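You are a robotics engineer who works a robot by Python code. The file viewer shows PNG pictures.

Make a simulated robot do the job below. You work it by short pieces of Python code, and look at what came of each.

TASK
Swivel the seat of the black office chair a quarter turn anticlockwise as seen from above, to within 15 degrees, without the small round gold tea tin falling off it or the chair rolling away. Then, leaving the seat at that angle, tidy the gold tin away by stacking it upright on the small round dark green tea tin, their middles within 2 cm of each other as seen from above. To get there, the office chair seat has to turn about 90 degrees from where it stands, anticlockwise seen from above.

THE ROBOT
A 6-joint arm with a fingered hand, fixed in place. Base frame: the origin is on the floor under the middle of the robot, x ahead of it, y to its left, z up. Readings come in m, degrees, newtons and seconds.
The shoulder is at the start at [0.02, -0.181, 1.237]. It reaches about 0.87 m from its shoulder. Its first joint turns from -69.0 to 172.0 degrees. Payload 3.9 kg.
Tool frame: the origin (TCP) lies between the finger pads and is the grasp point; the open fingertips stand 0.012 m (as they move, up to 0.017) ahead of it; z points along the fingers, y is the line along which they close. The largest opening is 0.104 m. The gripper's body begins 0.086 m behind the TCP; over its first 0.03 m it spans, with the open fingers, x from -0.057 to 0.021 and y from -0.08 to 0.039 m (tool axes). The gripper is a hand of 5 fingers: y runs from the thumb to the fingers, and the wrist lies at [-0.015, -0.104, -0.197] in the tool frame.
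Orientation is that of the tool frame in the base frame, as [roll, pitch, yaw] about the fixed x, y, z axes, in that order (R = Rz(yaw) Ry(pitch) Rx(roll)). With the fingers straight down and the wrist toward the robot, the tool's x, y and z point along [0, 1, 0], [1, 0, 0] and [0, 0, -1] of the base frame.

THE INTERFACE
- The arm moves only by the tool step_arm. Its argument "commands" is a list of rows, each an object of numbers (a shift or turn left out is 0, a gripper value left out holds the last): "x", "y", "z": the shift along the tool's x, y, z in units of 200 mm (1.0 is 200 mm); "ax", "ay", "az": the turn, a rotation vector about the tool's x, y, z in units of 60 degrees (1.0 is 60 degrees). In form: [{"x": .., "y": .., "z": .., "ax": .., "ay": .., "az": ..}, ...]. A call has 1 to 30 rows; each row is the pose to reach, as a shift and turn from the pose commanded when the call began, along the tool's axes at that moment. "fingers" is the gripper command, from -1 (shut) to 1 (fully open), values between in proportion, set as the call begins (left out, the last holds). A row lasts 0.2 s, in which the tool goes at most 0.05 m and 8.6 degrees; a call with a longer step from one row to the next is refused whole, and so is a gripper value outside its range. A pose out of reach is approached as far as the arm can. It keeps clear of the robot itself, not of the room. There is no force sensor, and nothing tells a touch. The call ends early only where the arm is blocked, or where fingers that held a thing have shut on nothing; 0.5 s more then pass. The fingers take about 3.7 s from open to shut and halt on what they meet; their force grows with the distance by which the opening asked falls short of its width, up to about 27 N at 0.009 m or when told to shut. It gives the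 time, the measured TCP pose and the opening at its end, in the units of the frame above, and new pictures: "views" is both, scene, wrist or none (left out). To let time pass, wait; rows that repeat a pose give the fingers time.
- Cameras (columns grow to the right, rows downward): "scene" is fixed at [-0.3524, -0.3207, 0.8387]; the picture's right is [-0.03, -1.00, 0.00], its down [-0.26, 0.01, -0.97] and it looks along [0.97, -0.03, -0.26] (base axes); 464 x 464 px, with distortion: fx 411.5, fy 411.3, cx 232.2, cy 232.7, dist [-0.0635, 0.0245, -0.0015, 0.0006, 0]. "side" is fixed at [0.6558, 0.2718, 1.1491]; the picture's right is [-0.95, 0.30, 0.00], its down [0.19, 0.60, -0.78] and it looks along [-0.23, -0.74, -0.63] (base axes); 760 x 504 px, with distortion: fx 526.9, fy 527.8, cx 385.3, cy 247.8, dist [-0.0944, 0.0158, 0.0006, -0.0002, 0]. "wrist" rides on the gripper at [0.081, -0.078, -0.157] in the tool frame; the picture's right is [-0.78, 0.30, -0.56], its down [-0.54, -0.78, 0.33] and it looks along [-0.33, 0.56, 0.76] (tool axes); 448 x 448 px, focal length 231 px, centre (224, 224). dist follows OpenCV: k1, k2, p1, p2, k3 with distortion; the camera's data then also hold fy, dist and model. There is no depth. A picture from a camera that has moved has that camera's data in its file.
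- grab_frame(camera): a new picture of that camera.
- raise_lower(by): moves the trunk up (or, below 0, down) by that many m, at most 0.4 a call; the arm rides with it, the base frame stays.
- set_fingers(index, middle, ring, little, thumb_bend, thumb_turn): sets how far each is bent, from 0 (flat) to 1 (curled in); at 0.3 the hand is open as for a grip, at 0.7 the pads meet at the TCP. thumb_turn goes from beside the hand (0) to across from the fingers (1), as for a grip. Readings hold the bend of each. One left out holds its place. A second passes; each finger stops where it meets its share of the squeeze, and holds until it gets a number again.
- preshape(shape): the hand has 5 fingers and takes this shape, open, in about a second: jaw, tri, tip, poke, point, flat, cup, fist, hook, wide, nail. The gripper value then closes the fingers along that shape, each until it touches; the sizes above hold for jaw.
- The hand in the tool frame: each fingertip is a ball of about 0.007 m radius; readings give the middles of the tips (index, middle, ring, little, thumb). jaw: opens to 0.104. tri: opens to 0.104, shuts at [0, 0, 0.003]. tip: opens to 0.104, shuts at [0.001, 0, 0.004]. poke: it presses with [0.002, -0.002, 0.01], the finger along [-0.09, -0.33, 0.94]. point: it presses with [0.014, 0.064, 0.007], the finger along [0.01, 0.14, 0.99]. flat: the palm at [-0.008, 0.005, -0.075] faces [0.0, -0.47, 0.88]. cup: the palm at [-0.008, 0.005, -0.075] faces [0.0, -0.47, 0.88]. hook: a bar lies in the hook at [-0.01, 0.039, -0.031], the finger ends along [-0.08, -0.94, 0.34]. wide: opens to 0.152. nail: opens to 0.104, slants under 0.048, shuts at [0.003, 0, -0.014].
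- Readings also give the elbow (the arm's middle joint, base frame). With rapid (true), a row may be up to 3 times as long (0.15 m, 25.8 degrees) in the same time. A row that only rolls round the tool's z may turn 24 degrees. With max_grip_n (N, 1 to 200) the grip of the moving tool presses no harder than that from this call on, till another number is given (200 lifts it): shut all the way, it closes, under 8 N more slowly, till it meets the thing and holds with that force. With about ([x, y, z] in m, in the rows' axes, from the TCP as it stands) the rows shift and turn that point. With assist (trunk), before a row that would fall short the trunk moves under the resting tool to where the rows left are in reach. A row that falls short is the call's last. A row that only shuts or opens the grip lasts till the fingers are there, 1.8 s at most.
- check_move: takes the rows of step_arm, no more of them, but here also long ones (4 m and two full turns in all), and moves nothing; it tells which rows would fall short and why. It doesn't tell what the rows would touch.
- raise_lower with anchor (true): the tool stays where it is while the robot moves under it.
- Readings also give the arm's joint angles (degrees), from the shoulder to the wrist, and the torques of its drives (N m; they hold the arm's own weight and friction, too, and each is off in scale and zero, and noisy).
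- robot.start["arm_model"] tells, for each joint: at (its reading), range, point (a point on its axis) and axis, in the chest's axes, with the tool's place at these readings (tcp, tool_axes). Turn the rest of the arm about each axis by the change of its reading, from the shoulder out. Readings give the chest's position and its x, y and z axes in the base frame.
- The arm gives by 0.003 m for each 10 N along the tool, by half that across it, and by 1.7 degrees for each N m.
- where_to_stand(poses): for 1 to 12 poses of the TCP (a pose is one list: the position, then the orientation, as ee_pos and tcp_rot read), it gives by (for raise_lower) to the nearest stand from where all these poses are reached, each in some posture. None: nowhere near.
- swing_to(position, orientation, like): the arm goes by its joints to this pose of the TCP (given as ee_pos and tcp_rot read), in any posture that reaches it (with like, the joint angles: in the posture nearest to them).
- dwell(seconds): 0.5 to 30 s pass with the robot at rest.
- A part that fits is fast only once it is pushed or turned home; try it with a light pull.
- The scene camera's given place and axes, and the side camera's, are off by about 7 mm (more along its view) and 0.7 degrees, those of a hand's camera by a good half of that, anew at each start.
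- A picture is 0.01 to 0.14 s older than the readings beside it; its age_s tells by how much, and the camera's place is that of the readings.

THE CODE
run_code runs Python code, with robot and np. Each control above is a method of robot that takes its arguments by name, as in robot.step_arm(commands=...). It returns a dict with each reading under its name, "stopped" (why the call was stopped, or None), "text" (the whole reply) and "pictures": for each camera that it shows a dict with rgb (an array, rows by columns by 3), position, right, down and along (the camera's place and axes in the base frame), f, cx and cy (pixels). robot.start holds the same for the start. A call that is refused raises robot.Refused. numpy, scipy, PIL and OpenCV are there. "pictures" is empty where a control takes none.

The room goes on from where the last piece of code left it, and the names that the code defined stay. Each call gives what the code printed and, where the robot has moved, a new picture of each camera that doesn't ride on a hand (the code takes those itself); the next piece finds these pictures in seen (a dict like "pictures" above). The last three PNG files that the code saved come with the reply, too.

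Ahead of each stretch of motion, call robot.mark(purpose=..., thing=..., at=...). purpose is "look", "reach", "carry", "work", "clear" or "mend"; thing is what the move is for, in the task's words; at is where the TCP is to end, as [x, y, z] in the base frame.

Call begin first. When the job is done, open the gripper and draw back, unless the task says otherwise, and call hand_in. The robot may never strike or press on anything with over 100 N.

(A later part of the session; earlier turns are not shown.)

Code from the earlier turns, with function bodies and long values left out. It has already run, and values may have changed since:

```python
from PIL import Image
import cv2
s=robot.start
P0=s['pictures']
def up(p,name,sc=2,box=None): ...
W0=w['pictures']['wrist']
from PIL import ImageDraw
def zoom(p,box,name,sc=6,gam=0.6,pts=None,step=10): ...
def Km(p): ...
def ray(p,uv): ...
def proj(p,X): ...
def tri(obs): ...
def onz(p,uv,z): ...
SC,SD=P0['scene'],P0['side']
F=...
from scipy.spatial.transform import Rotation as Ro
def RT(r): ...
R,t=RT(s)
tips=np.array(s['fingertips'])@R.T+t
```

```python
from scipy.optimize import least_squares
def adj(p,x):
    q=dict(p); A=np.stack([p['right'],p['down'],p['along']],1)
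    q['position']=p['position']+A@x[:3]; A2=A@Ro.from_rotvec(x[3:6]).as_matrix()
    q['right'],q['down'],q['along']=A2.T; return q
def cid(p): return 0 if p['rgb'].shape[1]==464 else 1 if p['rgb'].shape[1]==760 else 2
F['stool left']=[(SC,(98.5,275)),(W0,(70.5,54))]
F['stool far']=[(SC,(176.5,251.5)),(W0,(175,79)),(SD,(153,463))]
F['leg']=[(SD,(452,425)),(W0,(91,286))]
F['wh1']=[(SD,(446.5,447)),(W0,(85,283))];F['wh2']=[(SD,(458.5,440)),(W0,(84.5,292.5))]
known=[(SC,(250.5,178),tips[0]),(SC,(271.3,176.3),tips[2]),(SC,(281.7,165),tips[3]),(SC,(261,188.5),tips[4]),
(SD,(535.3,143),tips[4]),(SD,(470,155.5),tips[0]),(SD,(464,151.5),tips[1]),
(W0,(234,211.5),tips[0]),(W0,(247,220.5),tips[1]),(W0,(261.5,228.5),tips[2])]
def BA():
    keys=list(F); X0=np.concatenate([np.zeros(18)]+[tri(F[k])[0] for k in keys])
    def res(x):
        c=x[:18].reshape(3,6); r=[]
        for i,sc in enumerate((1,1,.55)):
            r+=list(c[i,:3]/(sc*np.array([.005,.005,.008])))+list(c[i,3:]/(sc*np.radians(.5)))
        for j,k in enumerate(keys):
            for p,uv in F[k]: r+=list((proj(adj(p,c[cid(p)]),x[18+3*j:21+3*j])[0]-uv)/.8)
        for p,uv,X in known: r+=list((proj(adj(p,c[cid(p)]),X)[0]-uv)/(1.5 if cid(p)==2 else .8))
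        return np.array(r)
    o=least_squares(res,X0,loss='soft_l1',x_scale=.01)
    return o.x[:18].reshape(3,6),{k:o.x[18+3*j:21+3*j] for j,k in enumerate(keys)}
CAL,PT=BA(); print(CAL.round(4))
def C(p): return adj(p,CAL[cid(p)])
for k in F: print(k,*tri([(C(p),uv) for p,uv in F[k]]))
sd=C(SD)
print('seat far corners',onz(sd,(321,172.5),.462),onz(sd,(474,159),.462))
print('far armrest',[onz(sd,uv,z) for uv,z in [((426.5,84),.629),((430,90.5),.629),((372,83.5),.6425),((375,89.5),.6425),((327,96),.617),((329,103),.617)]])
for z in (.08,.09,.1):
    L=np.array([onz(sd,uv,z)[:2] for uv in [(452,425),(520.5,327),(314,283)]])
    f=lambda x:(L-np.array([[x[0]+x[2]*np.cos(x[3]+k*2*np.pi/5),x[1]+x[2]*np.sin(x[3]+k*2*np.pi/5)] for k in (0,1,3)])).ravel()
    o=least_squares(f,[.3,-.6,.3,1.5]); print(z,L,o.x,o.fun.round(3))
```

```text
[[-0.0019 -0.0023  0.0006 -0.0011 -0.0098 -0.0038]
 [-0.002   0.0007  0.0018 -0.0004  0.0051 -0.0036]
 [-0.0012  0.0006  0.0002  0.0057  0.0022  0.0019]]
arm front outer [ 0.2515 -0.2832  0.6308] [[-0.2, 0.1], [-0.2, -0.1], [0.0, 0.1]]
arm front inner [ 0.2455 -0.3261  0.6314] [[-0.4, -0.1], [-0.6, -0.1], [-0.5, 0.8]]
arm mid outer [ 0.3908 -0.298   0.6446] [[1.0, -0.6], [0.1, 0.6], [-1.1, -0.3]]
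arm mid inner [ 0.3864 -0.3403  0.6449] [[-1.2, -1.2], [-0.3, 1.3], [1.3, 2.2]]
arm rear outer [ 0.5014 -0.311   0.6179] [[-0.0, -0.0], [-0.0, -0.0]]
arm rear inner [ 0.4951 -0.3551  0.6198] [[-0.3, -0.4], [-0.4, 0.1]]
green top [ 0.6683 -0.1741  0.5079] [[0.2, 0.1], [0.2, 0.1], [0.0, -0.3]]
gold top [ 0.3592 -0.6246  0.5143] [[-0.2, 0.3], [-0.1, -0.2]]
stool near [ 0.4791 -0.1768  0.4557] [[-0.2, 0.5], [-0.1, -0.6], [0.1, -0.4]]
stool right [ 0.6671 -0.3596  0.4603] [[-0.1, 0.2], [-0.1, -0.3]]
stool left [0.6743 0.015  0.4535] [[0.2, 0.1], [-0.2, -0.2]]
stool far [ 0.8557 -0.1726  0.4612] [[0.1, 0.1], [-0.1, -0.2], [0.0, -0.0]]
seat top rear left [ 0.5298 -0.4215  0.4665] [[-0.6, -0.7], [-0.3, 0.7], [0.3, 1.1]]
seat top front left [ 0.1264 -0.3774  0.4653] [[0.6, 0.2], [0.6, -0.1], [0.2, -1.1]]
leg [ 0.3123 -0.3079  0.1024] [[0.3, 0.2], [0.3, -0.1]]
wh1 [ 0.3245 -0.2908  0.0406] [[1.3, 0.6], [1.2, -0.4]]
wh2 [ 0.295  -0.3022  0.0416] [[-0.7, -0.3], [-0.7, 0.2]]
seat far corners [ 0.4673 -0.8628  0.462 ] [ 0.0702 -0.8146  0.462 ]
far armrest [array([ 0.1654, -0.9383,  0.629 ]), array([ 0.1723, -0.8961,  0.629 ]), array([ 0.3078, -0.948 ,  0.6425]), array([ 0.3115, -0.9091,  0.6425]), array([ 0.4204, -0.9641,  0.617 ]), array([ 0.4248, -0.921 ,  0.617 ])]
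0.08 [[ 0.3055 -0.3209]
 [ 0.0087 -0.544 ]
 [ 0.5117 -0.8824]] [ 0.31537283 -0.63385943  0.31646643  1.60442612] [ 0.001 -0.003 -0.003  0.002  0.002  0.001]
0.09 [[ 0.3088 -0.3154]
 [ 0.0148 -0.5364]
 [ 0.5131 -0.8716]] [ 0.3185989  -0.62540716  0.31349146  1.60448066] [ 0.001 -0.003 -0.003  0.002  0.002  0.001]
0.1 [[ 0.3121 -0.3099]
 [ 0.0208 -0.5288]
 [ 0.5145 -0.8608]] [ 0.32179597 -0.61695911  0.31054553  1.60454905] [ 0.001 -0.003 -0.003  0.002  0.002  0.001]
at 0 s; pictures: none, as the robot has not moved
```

```python
AX=np.array([.320,-.619,0]); TH0=np.radians(-6.7)
def Rz(a): return Ro.from_euler('z',a).as_matrix()
def c2w(P,a=0): return np.atleast_2d(P)@Rz(TH0+np.radians(a)).T+AX
def w2c(P,a=0): return (np.atleast_2d(P)-AX)@Rz(TH0+np.radians(a))
for k in PT: print(k,w2c(PT[k]).round(3))
zoom(SC,(250,60,464,310),'a.png',5,step=20)
zoom(W0,(230,0,448,270),'b.png',4.5,step=20)
for dz in (0,):
  for yaw in (60,90,120): print(yaw,robot.where_to_stand(poses=[[.325,-.581,.49,180,0,yaw]]))
print(robot.where_to_stand(poses=[[.668,-.174,.535,180,0,90]]))
print(robot.where_to_stand(poses=[[.29,-.31,.62,180,0,-7],[.01,-.65,.62,180,0,83]]))
```

```text
arm front outer [[-0.107  0.326  0.631]]
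arm front inner [[-0.108  0.282  0.631]]
arm mid outer [[0.033 0.326 0.645]]
arm mid inner [[0.033 0.286 0.646]]
arm rear outer [[0.144 0.327 0.618]]
arm rear inner [[0.143 0.283 0.62 ]]
green top [[0.294 0.482 0.508]]
gold top [[ 0.04  -0.001  0.514]]
stool near [[0.106 0.458 0.455]]
stool right [[0.314 0.298 0.46 ]]
stool left [[0.278 0.671 0.453]]
stool far [[0.48  0.506 0.461]]
seat top rear left [[0.185 0.22  0.466]]
seat top front left [[-0.221  0.218  0.466]]
leg [[-0.044  0.308  0.102]]
wh1 [[-0.033  0.325  0.04 ]]
wh2 [[-0.062  0.312  0.042]]
60 {'stopped': None, 'text': 'by: -0.2', 'by': -0.2, 'pictures': {}}
90 {'stopped': None, 'text': 'by: -0.2', 'by': -0.2, 'pictures': {}}
120 {'stopped': None, 'text': 'by: -0.2', 'by': -0.2, 'pictures': {}}
{'stopped': None, 'text': 'by: -0.3', 'by': -0.3, 'pictures': {}}
{'stopped': None, 'text': 'by: None', 'by': None, 'pictures': {}}
at 0 s; pictures: scene, side, a.png, b.png
```

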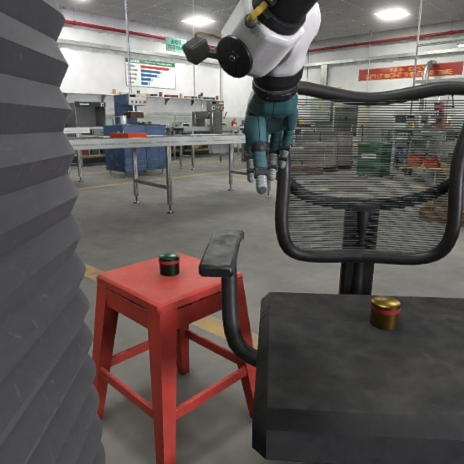

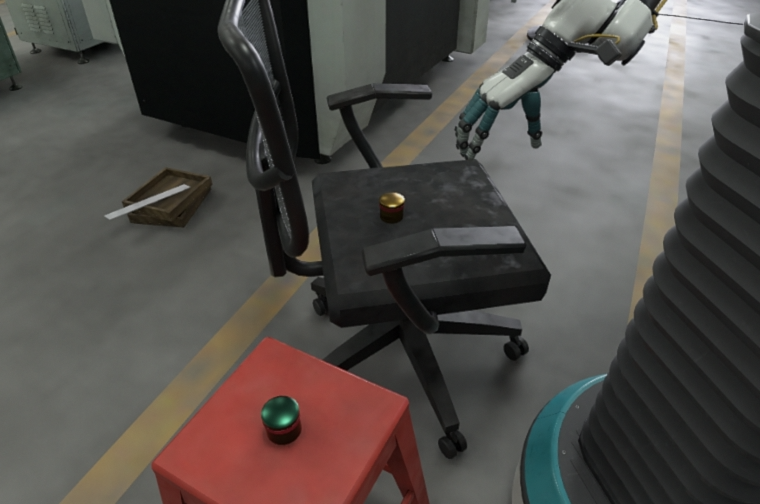

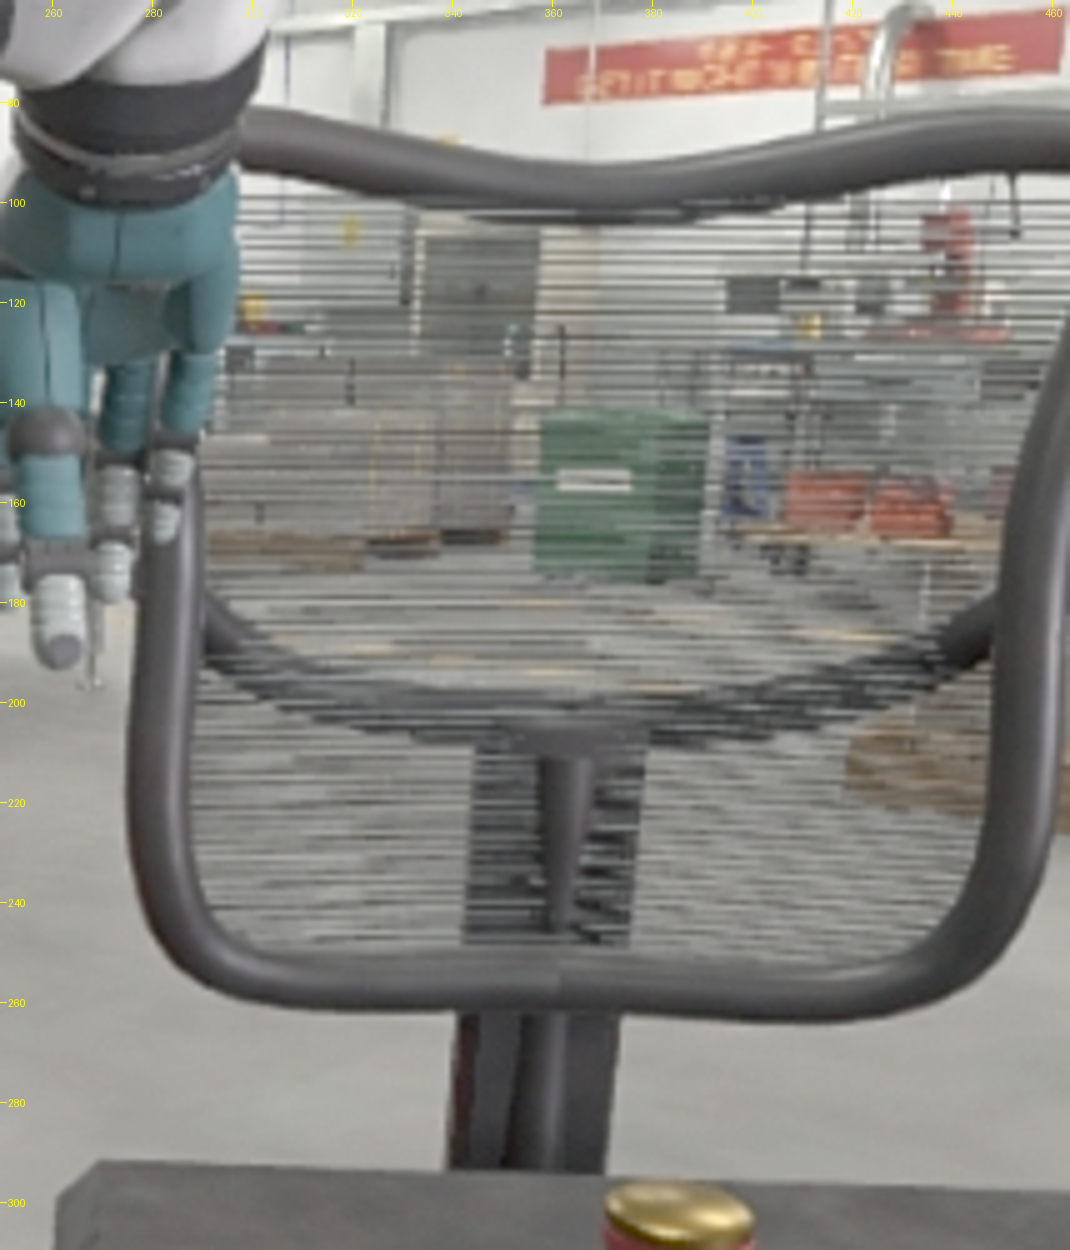

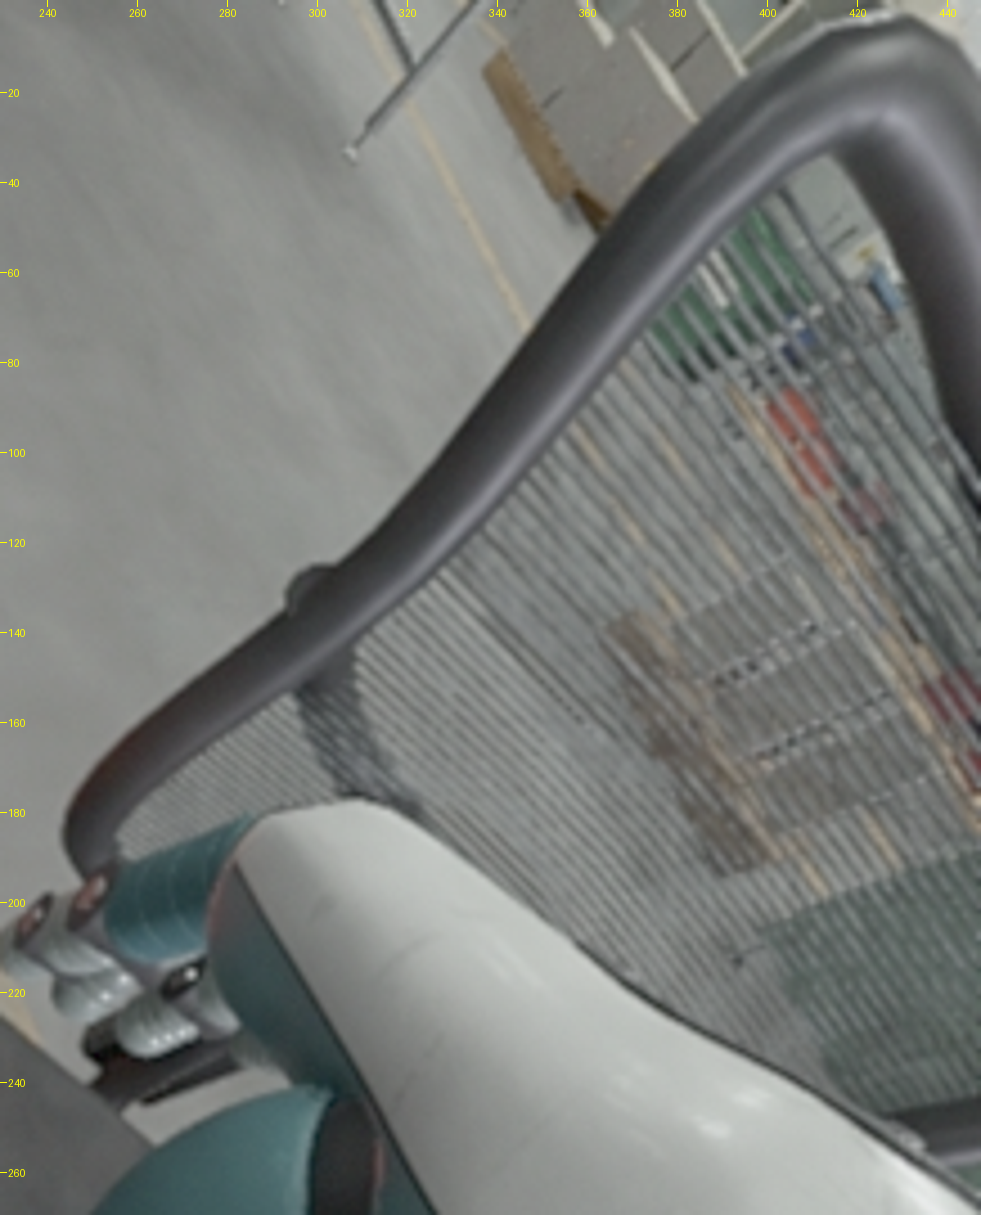

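```python
sc,w0=C(SC),C(W0)
def dens(P,n=20):
    P=np.array(P,float); return np.concatenate([np.linspace(a,b,n,endpoint=False) for a,b in zip(P[:-1],P[1:])]+[P[-1:]])
sl=dens([(236,0),(228,26),(240,45),(252,68),(262,100),(273,135),(284,175),(294,210),(298,235),(295,248)],10)
for uv in [(445,70),(436,35),(425,15),(400,28),(380,48),(350,85),(320,122),(300,140),(270,160),(252,178),(250,190)]:
    best=min((np.abs(tri([(w0,uv),(sd,tuple(q))])[1]).sum(),i) for i,q in enumerate(sl))
    X=tri([(w0,uv),(sd,tuple(sl[best[1]]))])[0]; print(uv,sl[best[1]],round(best[0],1),X,w2c(X).round(3),proj(sc,X).round())
def onplane(p,uv,y=0):
    o,d=ray(p,uv); o=w2c(o)[0]; d=d@Rz(TH0); return (o+d*(y-o[1])/d[1]).round(3)
print('top mid',onplane(sc,(368,97)),'bot mid',onplane(sc,(361,256)),'cross mid',onplane(sc,(362,204)))
print('support',onplane(sd,(277,274),.03),onplane(sd,(262,190),.03),onplane(sd,(310,268),0))
AM=s['arm_model']; q0=np.array(AM['at']); Pj=np.array(AM['point']); Aj=np.array(AM['axis']); RG=np.array(AM['range'])
def rot(a,th):
    K=np.array([[0,-a[2],a[1]],[a[2],0,-a[0]],[-a[1],a[0],0]]); return np.eye(3)+np.sin(th)*K+(1-np.cos(th))*K@K
def FK(q,cp,cR):
    R=np.eye(3);t=np.zeros(3);pts=[]
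    for i in range(7):
        pts.append(R@Pj[i]+t)
        if i==2: continue
        Ri=rot(Aj[i]/np.linalg.norm(Aj[i]),np.radians(q[i]-q0[i])); t=t+R@(Pj[i]-Ri@Pj[i]); R=R@Ri
    return cR@(R@np.array(AM['tcp'])+t)+cp, cR@R@np.array(AM['tool_axes']).T, np.array(pts)@cR.T+cp
cp0=np.array(s['chest position']);cR0=np.array(s['chest axes']).T
print(FK(q0,cp0,cR0))
```

```text
(445, 70) [235.2  37.4] 1.3 [ 0.6336 -0.5257  0.9129] [[0.301 0.129 0.913]] [[314.  92.]]
(436, 35) [237.6  41.2] 0.6 [ 0.6328 -0.4742  0.9223] [[0.294 0.18  0.922]] [[292.  88.]]
(425, 15) [241.2  47.3] 0.3 [ 0.6305 -0.4424  0.9231] [[0.288 0.212 0.923]] [[278.  87.]]
(400, 28) [252.  68.] 1.1 [ 0.621  -0.4305  0.8989] [[0.277 0.222 0.899]] [[273.  98.]]
(380, 48) [257.  84.] 1.4 [ 0.6174 -0.4326  0.8743] [[0.274 0.22  0.874]] [[274. 109.]]
(350, 85) [266.4 114. ] 1.2 [ 0.6095 -0.4439  0.8243] [[0.267 0.208 0.824]] [[279. 131.]]
(320, 122) [276.3 147. ] 2.1 [ 0.6003 -0.4586  0.7617] [[0.26  0.192 0.762]] [[285. 160.]]
(300, 140) [282.9 171. ] 2.0 [ 0.5948 -0.4605  0.7174] [[0.254 0.189 0.717]] [[285. 179.]]
(270, 160) [294. 210.] 0.7 [ 0.586  -0.4514  0.6476] [[0.245 0.197 0.648]] [[281. 210.]]
(252, 178) [296.8 240.2] 0.3 [ 0.587  -0.4595  0.5791] [[0.247 0.19  0.579]] [[283. 238.]]
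(250, 190) [295. 248.] 0.1 [ 0.5897 -0.4831  0.5438] [[0.252 0.166 0.544]] [[293. 251.]]
top mid [0.33  0.    0.904] bot mid [0.269 0.    0.532] cross mid [0.306 0.    0.653]
support [0.302 0.03  0.367] [0.305 0.03  0.588] [0.229 0.    0.348]
(array([ 0.26402164, -0.36705552,  0.75829572]), array([[-4.98200000e-04,  9.99907450e-01,  9.88300000e-05],
       [ 1.00001985e+00,  4.69750000e-04, -1.90614000e-03],
       [-1.87810000e-03,  1.02450000e-04, -9.99927110e-01]]), array([[ 0.01970403, -0.1110095 ,  1.23503329],
       [ 0.01969731, -0.18071022,  1.23498223],
       [-0.02460299, -0.26237488,  1.19986553],
       [-0.10936888, -0.45277943,  1.09457446],
       [-0.03719609, -0.43254965,  1.02609953],
       [ 0.15957863, -0.38174061,  0.95553509],
       [ 0.1926129 , -0.38179035,  0.9116152 ]]))
at 0 s; pictures: none, as the robot has not moved
```

```python
import time
J=[0,1,3,4,5,6]
OFF=np.array(s['ee_pos'])-FK(q0,cp0,cR0)[0]
def IK(p,Rt,dz,qi,it=40):
    q=np.array(qi,float).copy(); cp=cp0+[0,0,dz]
    for _ in range(it):
        R=np.eye(3);t=np.zeros(3);pts=[];ax=[]
        for i in J:
            pts.append(R@Pj[i]+t);ax.append(R@Aj[i])
            Ri=rot(Aj[i]/np.linalg.norm(Aj[i]),np.radians(q[i]-q0[i])); t=t+R@(Pj[i]-Ri@Pj[i]); R=R@Ri
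        x=cR0@(R@np.array(AM['tcp'])+t)+cp; Rr=cR0@R@np.array(AM['tool_axes']).T
        pts=np.array(pts)@cR0.T+cp; ax=np.array(ax)@cR0.T
        e=np.r_[p-x,.3*Ro.from_matrix(Rt@Rr.T).as_rotvec()]
        if np.linalg.norm(e)<3e-4: break
        Jm=np.r_[np.cross(ax,x-pts).T,.3*ax.T]
        d=np.degrees(np.linalg.solve(Jm.T@Jm+1e-4*np.eye(6),Jm.T@e)); d*=min(1,25/np.abs(d).max())
        q[J]+=d; q=np.clip(q,RG[:,0],RG[:,1])
    return q,np.linalg.norm(e)
half=np.array([[.33,0,.904],[.315,.07,.908],[.301,.129,.915],[.294,.18,.922],[.288,.212,.923],[.277,.222,.899],[.274,.22,.874],[.267,.208,.824],[.26,.192,.762],[.254,.189,.717],[.245,.197,.648],[.247,.19,.579],[.252,.166,.544],[.269,0,.532]])
def sph(P,r): P=np.atleast_2d(P); return np.c_[P,np.full(len(P),r)]
back=[sph(dens(half,4),.017),sph(dens([[.27,.19,.715],[.305,.16,.69],[.32,.08,.66],[.32,0,.653]],4),.016),sph(dens([[.31,.025,.65],[.305,.025,.36]],12),.02)]
for h in dens(half[5:13],2): back.append(sph(dens([h,[h[0]+.03,h[1]/2,h[2]],[h[0]+.04,0,h[2]]],4),.005))
back=np.concatenate(back); back=np.r_[back,back*[1,-1,1,1]]
armr=np.concatenate([sph(dens([[-.105,y,.621],[.033,y,.635],[.14,y,.61]],8),.011) for y in (.29,.305,.32)]+[sph(dens([[.1,.305,.6],[.06,.3,.48],[.03,.28,.41]],6),.016)])
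seat=sph([[x,y,.445] for x in np.linspace(-.22,.185,20) for y in np.linspace(-.22,.22,20)],.021)
def chair(a,parts):
    P=np.concatenate(parts); return np.c_[c2w(P[:,:3],a),P[:,3]]
HAND=np.concatenate([sph(dens([[-.015,-.104,-.197],[-.015,-.05,-.14]],3),.04),sph(dens([[-.015,-.05,-.14],[-.015,.01,-.085]],3),.04),sph([.081,-.078,-.157],.03),
  sph(dens([[.01,.02,-.075],[.01,.055,-.035],[.006,.059,.003]],3),.011),sph(dens([[-.045,.02,-.085],[-.045,.055,-.05],[-.043,.057,-.019]],3),.011),sph(dens([[-.02,.03,-.08],[-.02,.064,-.035],[-.02,.06,.003]],3),.011),sph(dens([[0,-.04,-.09],[0,-.06,.002]],5),.012)])
def armS(q,dz):
    x,R,p=FK(q,cp0+[0,0,dz],cR0)
    wr=x+R@[-.015,-.104,-.197]
    return {'upper':sph(dens([p[1],p[3]],8),.055),'fore':sph(dens([p[3],wr],8),.058),'hand':np.c_[HAND[:,:3]@R.T+x,HAND[:,3]]},p[3],wr
from scipy.spatial.distance import cdist
def clr(A,B): return (cdist(A[:,:3],B[:,:3])-A[:,3:]-B[:,3]).min()
def Rt(yaw,tilt=0,side=0):
    # yaw: heading of tool y; tilt>0: fingers lean toward heading; side: about tool y
    B=np.array([[0,1,0],[1,0,0],[0,0,-1.]])
    return Rz(np.radians(yaw))@B@Ro.from_euler('x',-tilt,degrees=True).as_matrix()@Ro.from_euler('y',side,degrees=True).as_matrix()
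ALL=[back,armr,armr*[1,-1,1,1]]
def show(p,R,dz,a,qi=q0,parts=ALL):
    q,e=IK(np.array(p),R,dz,qi); S,el,wr=armS(q,dz); ch=chair(a,parts)
    return q,'e%.3f q%s el%s wr%s '%(e,q[J].round().astype(int),el.round(2),wr.round(2))+' '.join('%s %.3f'%(k,clr(v,ch)) for k,v in S.items())
print('turn')
for dz in (-.1,-.2):
  for hd in (-96.7,83.3):
    q=q0
    for a in (0,22,45,68,90):
        q,tx=show(c2w([-.04,.305,.62],a)[0],Rt(hd+a),dz,a,q,[back]); print(dz,hd,a,tx)
print('pick')
for dz in (-.15,-.2,-.25):
  for hd in (-90,-60,-30,0,30): print(dz,hd,show(c2w([.04,0,.49],90)[0],Rt(hd),dz,90)[1])
print('place')
for dz in (-.25,-.3,-.34):
  for hd in (-60,-30,0,30): print(dz,hd,show([.668,-.174,.535],Rt(hd),dz,90)[1])
```

```text
turn
-0.1 -96.7 0 e0.000 q[ -5  -4  98 -41 -95  94] el[ 0.01 -0.16  0.8 ] wr[ 0.31 -0.21  0.82] upper 0.590 fore 0.305 hand 0.242
-0.1 -96.7 22 e0.000 q[-33   2 118 -35 -76  83] el[-0.14 -0.19  0.85] wr[ 0.16 -0.24  0.82] upper 0.509 fore 0.305 hand 0.242
-0.1 -96.7 45 e0.000 q[-66  36 118 -33 -49 108] el[-0.22 -0.38  1.01] wr[ 0.02 -0.33  0.82] upper 0.385 fore 0.305 hand 0.242
-0.1 -96.7 68 e0.557 q[-66  92 124 -75 -91 167] el[ 0.04 -0.51  1.11] wr[ 0.14 -0.32  0.9 ] upper 0.248 fore 0.054 hand -0.001
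-0.1 -96.7 90 e0.615 q[-51  79  93 -94 -53 168] el[-0.01 -0.51  1.07] wr[ 0.17 -0.46  0.84] upper 0.159 fore 0.059 hand 0.018
-0.1 83.3 0 e0.000 q[ -7  39 102  74 -82 -79] el[ 0.01 -0.39  0.88] wr[ 0.32 -0.42  0.82] upper 0.533 fore 0.214 hand 0.231
-0.1 83.3 22 e0.000 q[-26  54 111  86 -77 -97] el[-0.04 -0.45  0.95] wr[ 0.24 -0.43  0.82] upper 0.488 fore 0.215 hand 0.231
-0.1 83.3 45 e0.000 q[ -49   77  111   98  -63 -125] el[-0.02 -0.5   1.06] wr[ 0.18 -0.48  0.82] upper 0.375 fore 0.214 hand 0.231
-0.1 83.3 68 e0.009 q[ -66   97  101  109  -47 -156] el[ 0.07 -0.51  1.12] wr[ 0.17 -0.54  0.82] upper 0.243 fore 0.194 hand 0.202
-0.1 83.3 90 e0.048 q[ -59   81   86   87  -65 -172] el[-0.01 -0.51  1.08] wr[ 0.12 -0.62  0.82] upper 0.163 fore 0.188 hand 0.230
-0.2 -96.7 0 e0.000 q[  -1   -5  113  -45 -109   81] el[ 0.03 -0.15  0.7 ] wr[ 0.31 -0.21  0.82] upper 0.560 fore 0.305 hand 0.242
-0.2 -96.7 22 e0.000 q[-31   3 136 -33 -93  72] el[-0.14 -0.2   0.74] wr[ 0.16 -0.24  0.82] upper 0.476 fore 0.305 hand 0.242
-0.2 -96.7 45 e0.203 q[-66  40 141 -35 -66 108] el[-0.2  -0.39  0.91] wr[ 0.07 -0.28  0.82] upper 0.342 fore 0.260 hand 0.164
-0.2 -96.7 68 e0.655 q[ -66   95  141  -88 -115  160] el[ 0.06 -0.51  1.02] wr[ 0.1  -0.26  0.85] upper 0.190 fore 0.084 hand -0.020
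-0.2 -96.7 90 e0.693 q[ -66  102  121  -86 -111  164] el[ 0.09 -0.5   1.03] wr[ 0.15 -0.33  0.79] upper 0.073 fore -0.066 hand -0.048
-0.2 83.3 0 e0.000 q[-61 113 104  -5  28  44] el[ 0.15 -0.49  1.07] wr[ 0.32 -0.42  0.82] upper 0.433 fore 0.215 hand 0.231
-0.2 83.3 22 e0.015 q[-45  87 103 -59  54  61] el[ 0.03 -0.51  1.  ] wr[ 0.25 -0.42  0.81] upper 0.447 fore 0.205 hand 0.223
-0.2 83.3 45 e0.086 q[-55  92 102 -66  57  46] el[ 0.05 -0.51  1.02] wr[ 0.22 -0.42  0.78] upper 0.321 fore 0.141 hand 0.159
-0.2 83.3 68 e0.127 q[-64  95  94 -70  60  21] el[ 0.06 -0.51  1.02] wr[ 0.2  -0.46  0.75] upper 0.190 fore 0.102 hand 0.120
-0.2 83.3 90 e0.124 q[-66  95  76 -73  63 -13] el[ 0.06 -0.51  1.02] wr[ 0.19 -0.56  0.75] upper 0.080 fore 0.136 hand 0.144
pick
-0.15 -90 e0.000 q[  3  29  62  -9 -62  94] el[ 0.05 -0.34  0.8 ] wr[ 0.31 -0.48  0.69] upper 0.020 fore -0.021 hand 0.100
-0.15 -60 e0.000 q[ -7  34  68  -1 -43  71] el[ 0.01 -0.37  0.81] wr[ 0.26 -0.5   0.69] upper 0.052 fore 0.020 hand 0.097
-0.15 -30 e0.000 q[-11  40  69  25 -27  30] el[-0.01 -0.39  0.83] wr[ 0.23 -0.54  0.69] upper 0.062 fore 0.061 hand 0.100
-0.15 0 e0.000 q[ -6  48  63  80 -32 -40] el[ 0.02 -0.42  0.86] wr[ 0.22 -0.59  0.69] upper 0.052 fore 0.080 hand 0.125
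-0.15 30 e0.001 q[ 24  46  22  91 -62 -99] el[ 0.13 -0.42  0.88] wr[ 0.24 -0.64  0.69] upper -0.013 fore 0.022 hand 0.139
-0.2 -90 e0.000 q[ -2  34  75  -3 -72  93] el[ 0.03 -0.37  0.76] wr[ 0.31 -0.48  0.69] upper 0.040 fore -0.005 hand 0.100
-0.2 -60 e0.000 q[-13  41  81   4 -51  74] el[-0.02 -0.4   0.79] wr[ 0.26 -0.5   0.69] upper 0.063 fore 0.037 hand 0.097
-0.2 -30 e0.000 q[-20  48  81  24 -31  42] el[-0.03 -0.43  0.82] wr[ 0.23 -0.54  0.69] upper 0.071 fore 0.073 hand 0.100
-0.2 0 e0.000 q[-17  56  76  77 -28 -24] el[-0.01 -0.45  0.85] wr[ 0.22 -0.59  0.69] upper 0.063 fore 0.081 hand 0.125
-0.2 30 e0.000 q[  1  54  56  99 -56 -78] el[ 0.05 -0.45  0.84] wr[ 0.24 -0.64  0.69] upper 0.030 fore 0.081 hand 0.139
-0.25 -90 e0.000 q[ -6  40  86   3 -80  95] el[ 0.01 -0.39  0.73] wr[ 0.31 -0.48  0.69] upper 0.051 fore 0.012 hand 0.100
-0.25 -60 e0.000 q[-20  50  92  10 -57  80] el[-0.03 -0.43  0.78] wr[ 0.26 -0.5   0.69] upper 0.067 fore 0.054 hand 0.097
-0.25 -30 e0.000 q[-30  60  90  23 -31  58] el[-0.04 -0.47  0.83] wr[ 0.23 -0.54  0.69] upper 0.070 fore 0.072 hand 0.100
-0.25 0 e0.000 q[-30  68  87  77 -20  -9] el[-0.02 -0.49  0.87] wr[ 0.22 -0.59  0.69] upper 0.063 fore 0.083 hand 0.125
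-0.25 30 e0.263 q[-66 101  78  44  34  32] el[ 0.09 -0.51  0.98] wr[ 0.26 -0.63  0.75] upper 0.041 fore 0.135 hand 0.140
place
-0.25 -60 e0.004 q[ 63 -12   2 -48 -59  94] el[ 0.32 -0.11  0.85] wr[ 0.6  -0.09  0.73] upper 0.082 fore 0.113 hand 0.157
-0.25 -30 e0.000 q[ 45 -10  40 -34 -56  47] el[ 0.26 -0.12  0.77] wr[ 0.57 -0.13  0.73] upper 0.081 fore 0.123 hand 0.146
-0.25 0 e0.000 q[ 43  -6  50  -7 -54   4] el[ 0.26 -0.15  0.75] wr[ 0.56 -0.19  0.73] upper 0.074 fore 0.083 hand 0.104
-0.25 30 e0.000 q[ 49   0  44  21 -59 -36] el[ 0.28 -0.18  0.78] wr[ 0.59 -0.24  0.73] upper 0.059 fore 0.044 hand 0.070
-0.3 -60 e0.000 q[ 56 -13  26 -44 -72  80] el[ 0.3  -0.11  0.77] wr[ 0.6  -0.09  0.73] upper 0.086 fore 0.142 hand 0.160
-0.3 -30 e0.000 q[ 45 -11  50 -31 -65  42] el[ 0.26 -0.12  0.72] wr[ 0.57 -0.14  0.73] upper 0.089 fore 0.107 hand 0.145
-0.3 0 e0.000 q[ 43  -6  59  -7 -63   3] el[ 0.26 -0.15  0.71] wr[ 0.56 -0.19  0.73] upper 0.081 fore 0.076 hand 0.104
-0.3 30 e0.000 q[ 48   0  55  19 -69 -32] el[ 0.28 -0.18  0.73] wr[ 0.59 -0.24  0.73] upper 0.057 fore 0.042 hand 0.070
-0.34 -60 e0.000 q[ 56 -14  35 -43 -78  75] el[ 0.3  -0.1   0.73] wr[ 0.6  -0.09  0.73] upper 0.095 fore 0.127 hand 0.160
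-0.34 -30 e0.000 q[ 46 -11  56 -30 -71  38] el[ 0.27 -0.12  0.68] wr[ 0.57 -0.14  0.73] upper 0.096 fore 0.104 hand 0.145
-0.34 0 e0.000 q[ 44  -6  64  -7 -70   3] el[ 0.26 -0.14  0.67] wr[ 0.56 -0.19  0.73] upper 0.077 fore 0.071 hand 0.104
-0.34 30 e0.000 q[ 49   0  61  18 -75 -30] el[ 0.28 -0.18  0.69] wr[ 0.59 -0.24  0.73] upper 0.044 fore 0.038 hand 0.070
at 0 s; pictures: none, as the robot has not moved
```

```python
def marg(q): 
    m=np.minimum(q-RG[:,0],RG[:,1]-q); m[3]=min(q[3]-20,144-q[3]); return m[J].min()
t0=time.time();res=[]
for hd in (-96.7,83.3):
 for gx in (-.06,0,.08):
  for dz in (0,-.05,-.1):
   for tilt in (-30,-15,0,15):
    for side in (-40,-20,0,20,40):
        q=q0;m=99;qs=[];ms=99
        for a in (0,15,30,45,60,75,92):
            q,e=IK(c2w([gx,.305,.62],a)[0],Rt(hd+a,tilt,side),dz,q,15)
            if e>.002: m=-1;break
            m=min(m,marg(q));qs.append(q[J].round().astype(int));ms=min(ms,abs(q[5]))
        if m>0: res.append((round(m),round(ms),hd,gx,dz,tilt,side,qs[0],qs[3],qs[-1]))
res.sort(key=lambda r:-r[0])
for hd in (-96.7,83.3):
    for r in [r for r in res if r[2]==hd][:25]: print(r)
print(time.time()-t0)
```

```text
(15, 23, -96.7, -0.06, 0, -30, -20, array([  3,  11,  79,   4, -97,  84]), array([-37,  30, 101,  10, -71,  54]), array([-45,  52,  71,  43, -23,  -6]))
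(15, 26, -96.7, 0, 0, -30, -20, array([ 15,  10,  64,   2, -94,  82]), array([-28,  21, 100,   3, -79,  49]), array([-51,  50,  82,  23, -26,  14]))
(14, 28, -96.7, -0.06, 0, 0, -40, array([  22,   -1,   39,  -34, -101,   90]), array([-33,   8,  87, -50, -69,  68]), array([ -47,   46,   49, -122,  -28,  155]))
(14, 26, -96.7, 0.08, 0, -30, 20, array([  5,  10,  75,  -1, -63, 109]), array([-36,  28, 103,  26, -46,  69]), array([-45,  58,  74, 107, -37, -32]))
(13, 13, -96.7, -0.06, 0, -15, -40, array([  19,    3,   50,  -20, -102,   79]), array([-31,  12,  92, -30, -75,  51]), array([-49,  49,  56, -97, -13, 124]))
(13, 21, -96.7, 0, 0, -30, 20, array([-10,  10,  89,  -1, -63, 112]), array([-47,  39, 101,  33, -32,  71]), array([-22,  54,  40, 107, -57, -53]))
(13, 19, -96.7, 0.08, 0, -30, 40, array([ -3,   7,  75, -16, -41, 131]), array([-41,  30,  99,  43, -22,  67]), array([-18,  50,  33, 115, -70, -51]))
(12, 22, -96.7, -0.06, 0, -30, -40, array([  18,    8,   55,   -4, -103,   70]), array([-27,  17,  93, -12, -83,  38]), array([-45,  43,  68, -14, -22,  27]))
(12, 28, -96.7, 0, 0, -30, 0, array([  1,  11,  82,   5, -82,  96]), array([-39,  33, 104,  21, -58,  64]), array([-47,  58,  75,  81, -28, -22]))
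(11, 25, -96.7, -0.06, 0, -30, 0, array([-10,  12,  93,   5, -82,  98]), array([-48,  41, 102,  25, -47,  68]), array([-31,  57,  52,  95, -39, -48]))
(11, 27, -96.7, 0.08, 0, -30, 0, array([ 17,  10,  62,   3, -78,  93]), array([-27,  21, 103,  13, -70,  58]), array([-55,  54,  91,  51, -27,   8]))
(10, 6, -96.7, -0.06, 0, -15, -20, array([  4,   3,  75, -18, -96,  88]), array([-41,  22, 101, -13, -63,  64]), array([-49,  47,  60,   1,   6,  36]))
(8, 4, -96.7, 0, 0, -15, 20, array([ -8,   3,  85, -25, -63, 116]), array([-50,  29,  98,  -4, -21,  91]), array([-21,  54,  28, 129, -60, -78]))
(8, 7, -96.7, 0.08, 0, -15, 20, array([  6,   3,  70, -24, -62, 115]), array([-40,  20, 102,  -1, -34,  78]), array([-49,  59,  67, 143, -33, -69]))
(8, 9, -96.7, 0.08, -0.05, -15, 40, array([ -5,   2,  82, -36, -50, 133]), array([-49,  27, 101, -15,  -9, 111]), array([-36,  47,  32, -35,  72,  99]))
(7, 8, -96.7, 0, 0, -15, 0, array([  3,   4,  78, -18, -81, 100]), array([-43,  24, 104,  -5, -49,  73]), array([-52,  62,  69, 135, -17, -71]))
(7, 35, -96.7, 0.08, 0, -30, -20, array([ 39,   9,  27,  -1, -79,  80]), array([-16,  11,  96,  -6, -85,  44]), array([-53,  43,  94,   9, -35,  23]))
(6, 7, -96.7, 0.08, -0.05, -30, 40, array([ -6,   8,  88, -12, -51, 128]), array([-49,  37, 108,  31, -21,  85]), array([-40,  61,  57, 134, -60, -45]))
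(5, 12, -96.7, 0.08, 0, -15, -20, array([ 38,   4,  25, -19, -80,  91]), array([-22,   4,  96, -26, -74,  52]), array([-59,  43,  82, -44, -12,  78]))
(5, 5, -96.7, 0.08, 0, -15, 0, array([ 18,   4,  58, -19, -77, 100]), array([-31,  12, 104, -10, -58,  64]), array([-61,  50,  89,  41,  -5,  14]))
(4, 31, -96.7, -0.06, -0.05, 0, -40, array([  17,   -1,   57,  -36, -111,   83]), array([-37,   9, 100, -47, -75,  62]), array([ -61,   53,   62, -100,  -31,  143]))
(4, 45, -96.7, -0.06, -0.05, 15, -40, array([  21,   -4,   43,  -48, -111,   95]), array([-38,   5,  92, -66, -72,  81]), array([ -54,   47,   51, -117,  -45,  161]))
(4, 31, -96.7, 0, 0, -30, -40, array([ 37,   7,  24,  -6, -90,  70]), array([-19,  10,  90, -19, -87,  35]), array([-49,  39,  79, -18, -31,  29]))
(4, 36, -96.7, 0, -0.05, -30, -40, array([  28,    8,   49,   -5, -107,   68]), array([-22,  13, 101, -17, -96,  33]), array([-62,  50,  91, -17, -36,  42]))
(3, 9, -96.7, -0.06, 0, -15, 0, array([ -8,   3,  89, -19, -82, 100]), array([-51,  31, 101,  -5, -39,  83]), array([-29,  48,  23, -37,  45,  73]))
(15, 46, 83.3, 0, 0, -30, 20, array([ 22,   9,  56,  18, -92, -78]), array([ -24,   17,  101,   13,  -92, -114]), array([ -51,   47,   87,   27,  -46, -151]))
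(10, 41, 83.3, -0.06, 0, -30, 20, array([  9,  10,  74,  20, -96, -75]), array([ -33,   25,  103,   21,  -85, -111]), array([ -47,   50,   76,   38,  -41, -162]))
(10, 67, 83.3, 0, 0, -15, 20, array([ 24,  15,  52,  37, -93, -86]), array([ -18,   23,   95,   31, -101, -118]), array([ -41,   45,   84,   31,  -67, -162]))
(9, 58, 83.3, -0.06, -0.05, -15, 20, array([   6,   21,   85,   45, -103,  -73]), array([ -33,   40,  109,   48,  -95, -108]), array([ -52,   61,   86,   47,  -58, -159]))
(9, 75, 83.3, -0.06, -0.1, 0, 20, array([   4,   32,   89,   72, -103,  -72]), array([ -31,   54,  109,   74, -100, -108]), array([ -53,   70,   90,   57,  -75, -161]))
(8, 52, 83.3, -0.06, 0, -30, 40, array([ 26,  11,  43,  22, -99, -70]), array([ -19,   17,   89,    8, -100, -105]), array([ -39,   39,   73,    9,  -52, -138]))
(4, 63, 83.3, 0, -0.05, -15, 20, array([  19,   18,   69,   40, -103,  -79]), array([ -22,   29,  107,   38, -107, -110]), array([ -56,   59,   97,   40,  -63, -149]))
(4, 41, 83.3, 0.08, 0, -30, 0, array([ 24,   8,  56,  15, -78, -90]), array([ -24,   15,  106,   20,  -83, -125]), array([ -58,   52,   96,   47,  -41, -168]))
(3, 68, 83.3, -0.06, 0, -15, 40, array([ 34,  15,  27,  35, -97, -84]), array([ -13,   20,   81,   20, -109, -113]), array([ -30,   37,   68,    9,  -68, -152]))
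(2, 85, 83.3, 0.08, -0.05, 0, 0, array([ 24,  23,  59,  59, -88, -98]), array([ -14,   34,  101,   64, -103, -121]), array([ -45,   57,   98,   59,  -85, -170]))
(1, 62, 83.3, -0.06, 0, -15, 20, array([  9,  17,  72,  41, -96, -80]), array([ -26,   31,   97,   39,  -94, -117]), array([ -36,   48,   71,   37,  -62, -171]))
(1, 88, 83.3, 0, -0.05, 0, 20, array([  22,   23,   59,   58, -102,  -87]), array([ -14,   32,   96,   53, -114, -116]), array([ -38,   50,   89,   37,  -88, -164]))
(1, 54, 83.3, 0.08, -0.05, -30, 20, array([ 40,   9,  35,  16, -90, -81]), array([ -15,    8,  106,    5, -106, -115]), array([ -65,   51,  109,   18,  -54, -131]))
(1, 94, 83.3, 0.08, -0.1, 15, 0, array([  26,   30,   57,   79,  -94, -100]), array([  -9,   41,   96,   85, -112, -118]), array([ -37,   58,   98,   63, -107, -169]))
(0, 33, 83.3, -0.06, -0.05, -30, 20, array([   6,   12,   86,   22, -106,  -71]), array([ -38,   33,  114,   27,  -89, -104]), array([ -66,   64,   88,   39,  -33, -143]))
2.6662163734436035
at 0 s; pictures: none, as the robot has not moved
```

```python
from scipy.spatial.transform import Slerp
for gx,tilt,side in [(0,-25,-10),(0,-25,-15),(0,-22,-15),(0.01,-25,-5),(-.02,-25,-10),(0,-28,-10)]:
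    q=q0;print(gx,tilt,side)
    for a in (0,30,60,70,80,90,96):
        R=Rt(-96.7+a,tilt,side); q,tx=show(c2w([gx,.305,.632],a)[0]+.012*R[:,2],R,0,a,q,[back]); print('  ',a,tx)
cmdR,cmdp=RT(s)
def rows_for(poses):
    out=[]
    for p,R in poses:
        d=cmdR.T@(p-cmdp)/.2; w=np.degrees(Ro.from_matrix(cmdR.T@R).as_rotvec())/60
        out.append(dict(zip(('x','y','z','ax','ay','az'),map(float,np.r_[d,w]))))
    return out
def grip_pose(a,backoff=0):
    R=Rt(-96.7+a,-26,-10); return c2w([0,.305,.632],a)[0]+(.012-backoff)*R[:,2],R
print(grip_pose(0),grip_pose(0,.07))
print(robot.check_move(commands=rows_for([grip_pose(0,.07),grip_pose(0)]+[grip_pose(a) for a in range(5,100,5)]+[grip_pose(95,.07)]))['text'])
```

```text
0 -25 -10
   0 e0.000 q[  8   8  75  -4 -89  90] el[ 0.08 -0.23  0.91] wr[ 0.37 -0.3   0.84] upper 0.504 fore 0.200 hand 0.153
   30 e0.000 q[-22  15 100  -1 -79  67] el[-0.08 -0.26  0.93] wr[ 0.21 -0.32  0.84] upper 0.485 fore 0.200 hand 0.153
   60 e0.000 q[-48  37 102  11 -49  54] el[-0.17 -0.38  1.04] wr[ 0.07 -0.41  0.84] upper 0.366 fore 0.199 hand 0.153
   70 e0.000 q[-54  44  97  14 -36  48] el[-0.16 -0.41  1.08] wr[ 0.04 -0.46  0.84] upper 0.324 fore 0.199 hand 0.153
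   80 e0.000 q[-57  50  90  21 -24  36] el[-0.15 -0.43  1.1 ] wr[ 0.02 -0.51  0.84] upper 0.284 fore 0.200 hand 0.153
   90 e0.000 q[-55  54  82  42 -17  10] el[-0.13 -0.45  1.1 ] wr[ 0.   -0.56  0.84] upper 0.244 fore 0.196 hand 0.153
   96 e0.000 q[-52  56  77  64 -16 -17] el[-0.11 -0.46  1.1 ] wr[-0.   -0.6   0.84] upper 0.218 fore 0.179 hand 0.153
0 -25 -15
   0 e0.000 q[ 11   8  70  -4 -92  87] el[ 0.1  -0.22  0.92] wr[ 0.39 -0.3   0.84] upper 0.488 fore 0.185 hand 0.148
   30 e0.000 q[-19  13  98  -4 -84  64] el[-0.07 -0.25  0.92] wr[ 0.22 -0.31  0.84] upper 0.476 fore 0.185 hand 0.148
   60 e0.000 q[-46  34 102   6 -54  51] el[-0.16 -0.36  1.03] wr[ 0.08 -0.4   0.84] upper 0.365 fore 0.185 hand 0.148
   70 e0.000 q[-52  41  98   9 -41  47] el[-0.16 -0.4   1.07] wr[ 0.05 -0.44  0.84] upper 0.323 fore 0.185 hand 0.148
   80 e0.000 q[-56  47  90  13 -28  39] el[-0.15 -0.42  1.09] wr[ 0.02 -0.49  0.84] upper 0.284 fore 0.185 hand 0.148
   90 e0.000 q[-55  51  82  25 -18  21] el[-0.14 -0.44  1.1 ] wr[ 0.   -0.55  0.84] upper 0.245 fore 0.184 hand 0.148
   96 e0.000 q[-53  53  78  43 -14  -1] el[-0.13 -0.45  1.1 ] wr[-0.   -0.58  0.84] upper 0.219 fore 0.171 hand 0.148
0 -22 -15
   0 e0.000 q[ 11   6  69  -8 -92  88] el[ 0.1  -0.22  0.91] wr[ 0.39 -0.29  0.84] upper 0.490 fore 0.190 hand 0.153
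   30 e0.000 q[-20  11  98  -9 -82  65] el[-0.07 -0.24  0.92] wr[ 0.22 -0.3   0.84] upper 0.479 fore 0.190 hand 0.153
   60 e0.000 q[-47  32 102   1 -52  53] el[-0.17 -0.36  1.03] wr[ 0.07 -0.39  0.84] upper 0.366 fore 0.190 hand 0.153
   70 e0.000 q[-53  40  97   3 -38  51] el[-0.17 -0.39  1.07] wr[ 0.04 -0.44  0.84] upper 0.324 fore 0.190 hand 0.153
   80 e0.000 q[-57  46  89   6 -24  45] el[-0.16 -0.42  1.09] wr[ 0.01 -0.49  0.84] upper 0.286 fore 0.190 hand 0.153
   90 e0.000 q[-56  50  81  18 -13  27] el[-0.15 -0.43  1.1 ] wr[-0.01 -0.55  0.84] upper 0.247 fore 0.189 hand 0.153
   96 e0.000 q[-54  53  77  41 -10   0] el[-0.13 -0.44  1.1 ] wr[-0.01 -0.58  0.84] upper 0.221 fore 0.175 hand 0.153
0.01 -25 -5
   0 e0.000 q[  7   8  76  -4 -86  94] el[ 0.07 -0.23  0.91] wr[ 0.37 -0.3   0.84] upper 0.510 fore 0.205 hand 0.152
   30 e0.000 q[-23  15 101   1 -76  70] el[-0.09 -0.27  0.93] wr[ 0.2  -0.32  0.84] upper 0.488 fore 0.205 hand 0.152
   60 e0.000 q[-49  38 103  14 -45  56] el[-0.16 -0.38  1.05] wr[ 0.07 -0.42  0.84] upper 0.367 fore 0.205 hand 0.152
   70 e0.000 q[-55  45  97  19 -33  48] el[-0.16 -0.42  1.08] wr[ 0.04 -0.46  0.84] upper 0.324 fore 0.205 hand 0.152
   80 e0.000 q[-57  51  91  30 -22  33] el[-0.14 -0.44  1.1 ] wr[ 0.02 -0.52  0.84] upper 0.285 fore 0.205 hand 0.152
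   90 e0.000 q[-56  56  83  56 -17   2] el[-0.12 -0.45  1.11] wr[ 0.   -0.57  0.84] upper 0.244 fore 0.200 hand 0.152
   96 e0.000 q[-52  59  77  80 -18 -27] el[-0.1  -0.46  1.11] wr[-0.   -0.6   0.84] upper 0.217 fore 0.183 hand 0.152
-0.02 -25 -10
   0 e0.000 q[  4   8  79  -3 -90  91] el[ 0.06 -0.23  0.91] wr[ 0.35 -0.3   0.84] upper 0.523 fore 0.218 hand 0.169
   30 e0.000 q[-25  17 102   1 -78  69] el[-0.1  -0.28  0.94] wr[ 0.19 -0.33  0.84] upper 0.493 fore 0.218 hand 0.169
   60 e0.000 q[-50  40 101  12 -45  55] el[-0.16 -0.39  1.06] wr[ 0.06 -0.43  0.84] upper 0.367 fore 0.218 hand 0.169
   70 e0.000 q[-55  46  95  16 -32  48] el[-0.16 -0.42  1.09] wr[ 0.03 -0.48  0.84] upper 0.324 fore 0.218 hand 0.169
   80 e0.000 q[-56  51  87  26 -22  33] el[-0.14 -0.44  1.1 ] wr[ 0.01 -0.53  0.84] upper 0.284 fore 0.218 hand 0.169
   90 e0.000 q[-54  55  79  52 -16   0] el[-0.12 -0.45  1.1 ] wr[ 0.   -0.58  0.84] upper 0.241 fore 0.207 hand 0.169
   96 e0.000 q[-49  57  72  77 -18 -30] el[-0.1  -0.46  1.1 ] wr[-0.   -0.62  0.84] upper 0.211 fore 0.186 hand 0.169
0 -28 -10
   0 e0.000 q[  8   9  75   1 -90  90] el[ 0.08 -0.23  0.91] wr[ 0.37 -0.31  0.84] upper 0.502 fore 0.195 hand 0.148
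   30 e0.000 q[-22  16 100   4 -81  67] el[-0.08 -0.27  0.93] wr[ 0.21 -0.33  0.84] upper 0.482 fore 0.195 hand 0.148
   60 e0.000 q[-47  38 102  15 -51  51] el[-0.16 -0.38  1.04] wr[ 0.08 -0.42  0.84] upper 0.365 fore 0.195 hand 0.148
   70 e0.000 q[-53  45  97  20 -39  44] el[-0.15 -0.42  1.08] wr[ 0.05 -0.46  0.84] upper 0.322 fore 0.195 hand 0.148
   80 e0.000 q[-55  50  91  27 -28  32] el[-0.14 -0.44  1.1 ] wr[ 0.03 -0.51  0.84] upper 0.282 fore 0.195 hand 0.148
   90 e0.000 q[-54  54  83  45 -21   7] el[-0.12 -0.45  1.1 ] wr[ 0.01 -0.57  0.84] upper 0.242 fore 0.191 hand 0.148
   96 e0.000 q[-51  56  77  62 -20 -15] el[-0.11 -0.46  1.1 ] wr[ 0.01 -0.6   0.84] upper 0.215 fore 0.175 hand 0.148
(array([ 0.35411944, -0.31069468,  0.62137833]), array([[ 0.98696341, -0.10486296, -0.1220942 ],
       [-0.03929576, -0.89265587,  0.44902266],
       [-0.15607395, -0.43837115, -0.88513935]])) (array([ 0.36266604, -0.34212627,  0.68333808]), array([[ 0.98696341, -0.10486296, -0.1220942 ],
       [-0.03929576, -0.89265587,  0.44902266],
       [-0.15607395, -0.43837115, -0.88513935]]))
would fall short: row 22 (row 22: joint 1 at its end (1 is at the shoulder); short by 0.025 m and 0.0 degrees; the last pose is in reach with the trunk moved by 0.05 m; with assist the robot looks for a place from which the rows are in reach)
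fingertips at the last pose, as now bent (base frame): [[0.091, -0.597, 0.656], [0.092, -0.614, 0.657], [0.095, -0.63, 0.664], [0.102, -0.642, 0.684], [-0.013, -0.6, 0.709]]
at 0 s; pictures: scene, side
```

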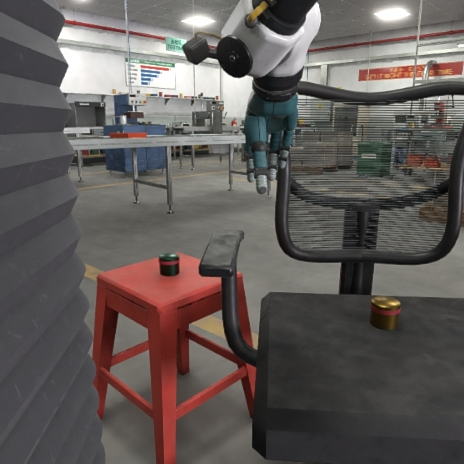

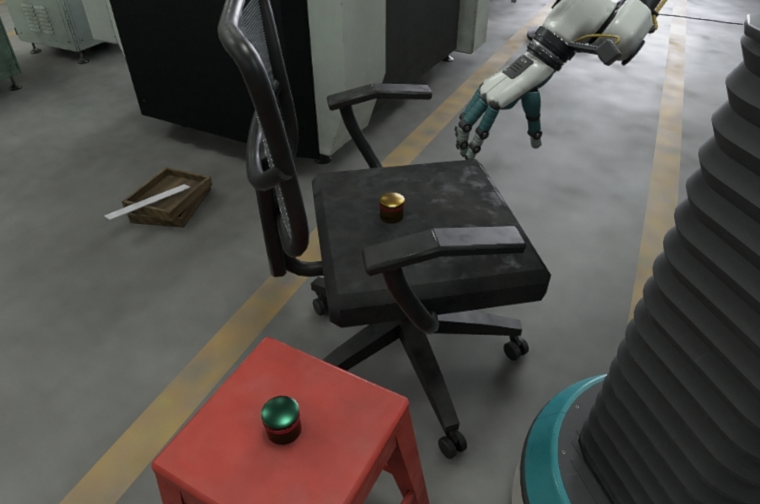

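```python
def grip_pose(a,backoff=0):
    R=Rt(-96.7+a,-27,-12); return c2w([0,.305,.632],a)[0]+(.012-backoff)*R[:,2],R
q=q0
for a in (0,30,60,75,90): q,tx=show(*grip_pose(a),0,a,q,[back])
print(tx); pg,Rg=grip_pose(90);print(pg)
for d,R in [([.005,0,.025],Rg),([.04,0,.04],Rg),([.1,0,.05],Rt(-15,-20,-10)),([.2,.02,.04],Rt(-25,-10,-5)),([.31,.04,.06],Rt(-30))]:
    q,tx=show(pg+d,R,0,90,q);print(d,tx)
for p,hd,dz in [([.325,-.58,.55],-30,-.13),([.325,-.58,.49],-30,-.13),([.325,-.58,.73],-30,.11),([.37,-.55,.9],-30,.11),([.42,-.46,1.0],-30,.11),([.45,-.3,1.02],-30,.11),([.52,-.15,1.0],-30,.11),([.66,-.17,.96],-30,.11),([.66,-.17,.58],-30,-.27)]:
    q,tx=show(p,Rt(hd),dz,90,q);print(p,dz,tx)
```

```text
e0.000 q[-55  53  83  37 -20  12] el[-0.13 -0.45  1.1 ] wr[ 0.01 -0.56  0.84] upper 0.243 fore 0.189 hand 0.147
[ 0.01149942 -0.58527161  0.62154157]
[0.005, 0, 0.025] e0.000 q[-62  59  87  29 -16  28] el[-0.12 -0.47  1.14] wr[ 0.02 -0.56  0.87] upper 0.254 fore 0.164 hand 0.017
[0.04, 0, 0.04] e0.000 q[-63  65  90  29 -18  34] el[-0.1  -0.48  1.15] wr[ 0.05 -0.56  0.88] upper 0.253 fore 0.176 hand 0.033
[0.1, 0, 0.05] e0.000 q[-59  66  90  25 -18  48] el[-0.08 -0.48  1.14] wr[ 0.09 -0.56  0.89] upper 0.248 fore 0.167 hand 0.038
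[0.2, 0.02, 0.04] e0.000 q[-37  53  88  25 -28  44] el[-0.08 -0.45  1.06] wr[ 0.15 -0.53  0.87] upper 0.208 fore 0.125 hand 0.091
[0.31, 0.04, 0.06] e0.000 q[-21  44  85  17 -33  47] el[-0.05 -0.41  1.01] wr[ 0.22 -0.51  0.88] upper 0.154 fore 0.079 hand 0.089
[0.325, -0.58, 0.55] -0.13 e0.000 q[-18  46  79  25 -30  39] el[-0.03 -0.42  0.88] wr[ 0.23 -0.54  0.75] upper 0.086 fore 0.082 hand 0.107
[0.325, -0.58, 0.49] -0.13 e0.000 q[ -8  38  63  27 -25  25] el[ 0.   -0.38  0.84] wr[ 0.23 -0.54  0.69] upper 0.053 fore 0.051 hand 0.101
[0.325, -0.58, 0.73] 0.11 e0.000 q[ -8  38  63  27 -25  25] el[ 0.   -0.38  1.08] wr[ 0.23 -0.54  0.93] upper 0.151 fore 0.101 hand 0.127
[0.37, -0.55, 0.9] 0.11 e0.000 q[-25  63  99  25 -42  59] el[-0.02 -0.48  1.2 ] wr[ 0.27 -0.51  1.1 ] upper 0.287 fore 0.204 hand 0.163
[0.42, -0.46, 1.0] 0.11 e0.000 q[-10  59 116  26 -70  57] el[ 0.01 -0.46  1.17] wr[ 0.32 -0.42  1.2 ] upper 0.248 fore 0.218 hand 0.128
[0.45, -0.3, 1.02] 0.11 e0.000 q[ 13   6 120 -12 -98  25] el[ 0.11 -0.21  1.03] wr[ 0.35 -0.26  1.22] upper 0.072 fore 0.069 hand 0.072
[0.52, -0.15, 1.0] 0.11 e0.008 q[ 22 -23  98 -41 -83  24] el[ 0.15 -0.05  1.07] wr[ 0.42 -0.11  1.2 ] upper 0.222 fore 0.219 hand 0.132
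[0.66, -0.17, 0.96] 0.11 e0.000 q[ 44 -12  56 -32 -68  40] el[ 0.26 -0.11  1.12] wr[ 0.56 -0.13  1.16] upper 0.210 fore 0.207 hand 0.154
[0.66, -0.17, 0.58] -0.27 e0.000 q[ 44 -12  56 -32 -68  40] el[ 0.26 -0.11  0.74] wr[ 0.56 -0.13  0.78] upper 0.086 fore 0.120 hand 0.145
at 0 s; pictures: none, as the robot has not moved
```

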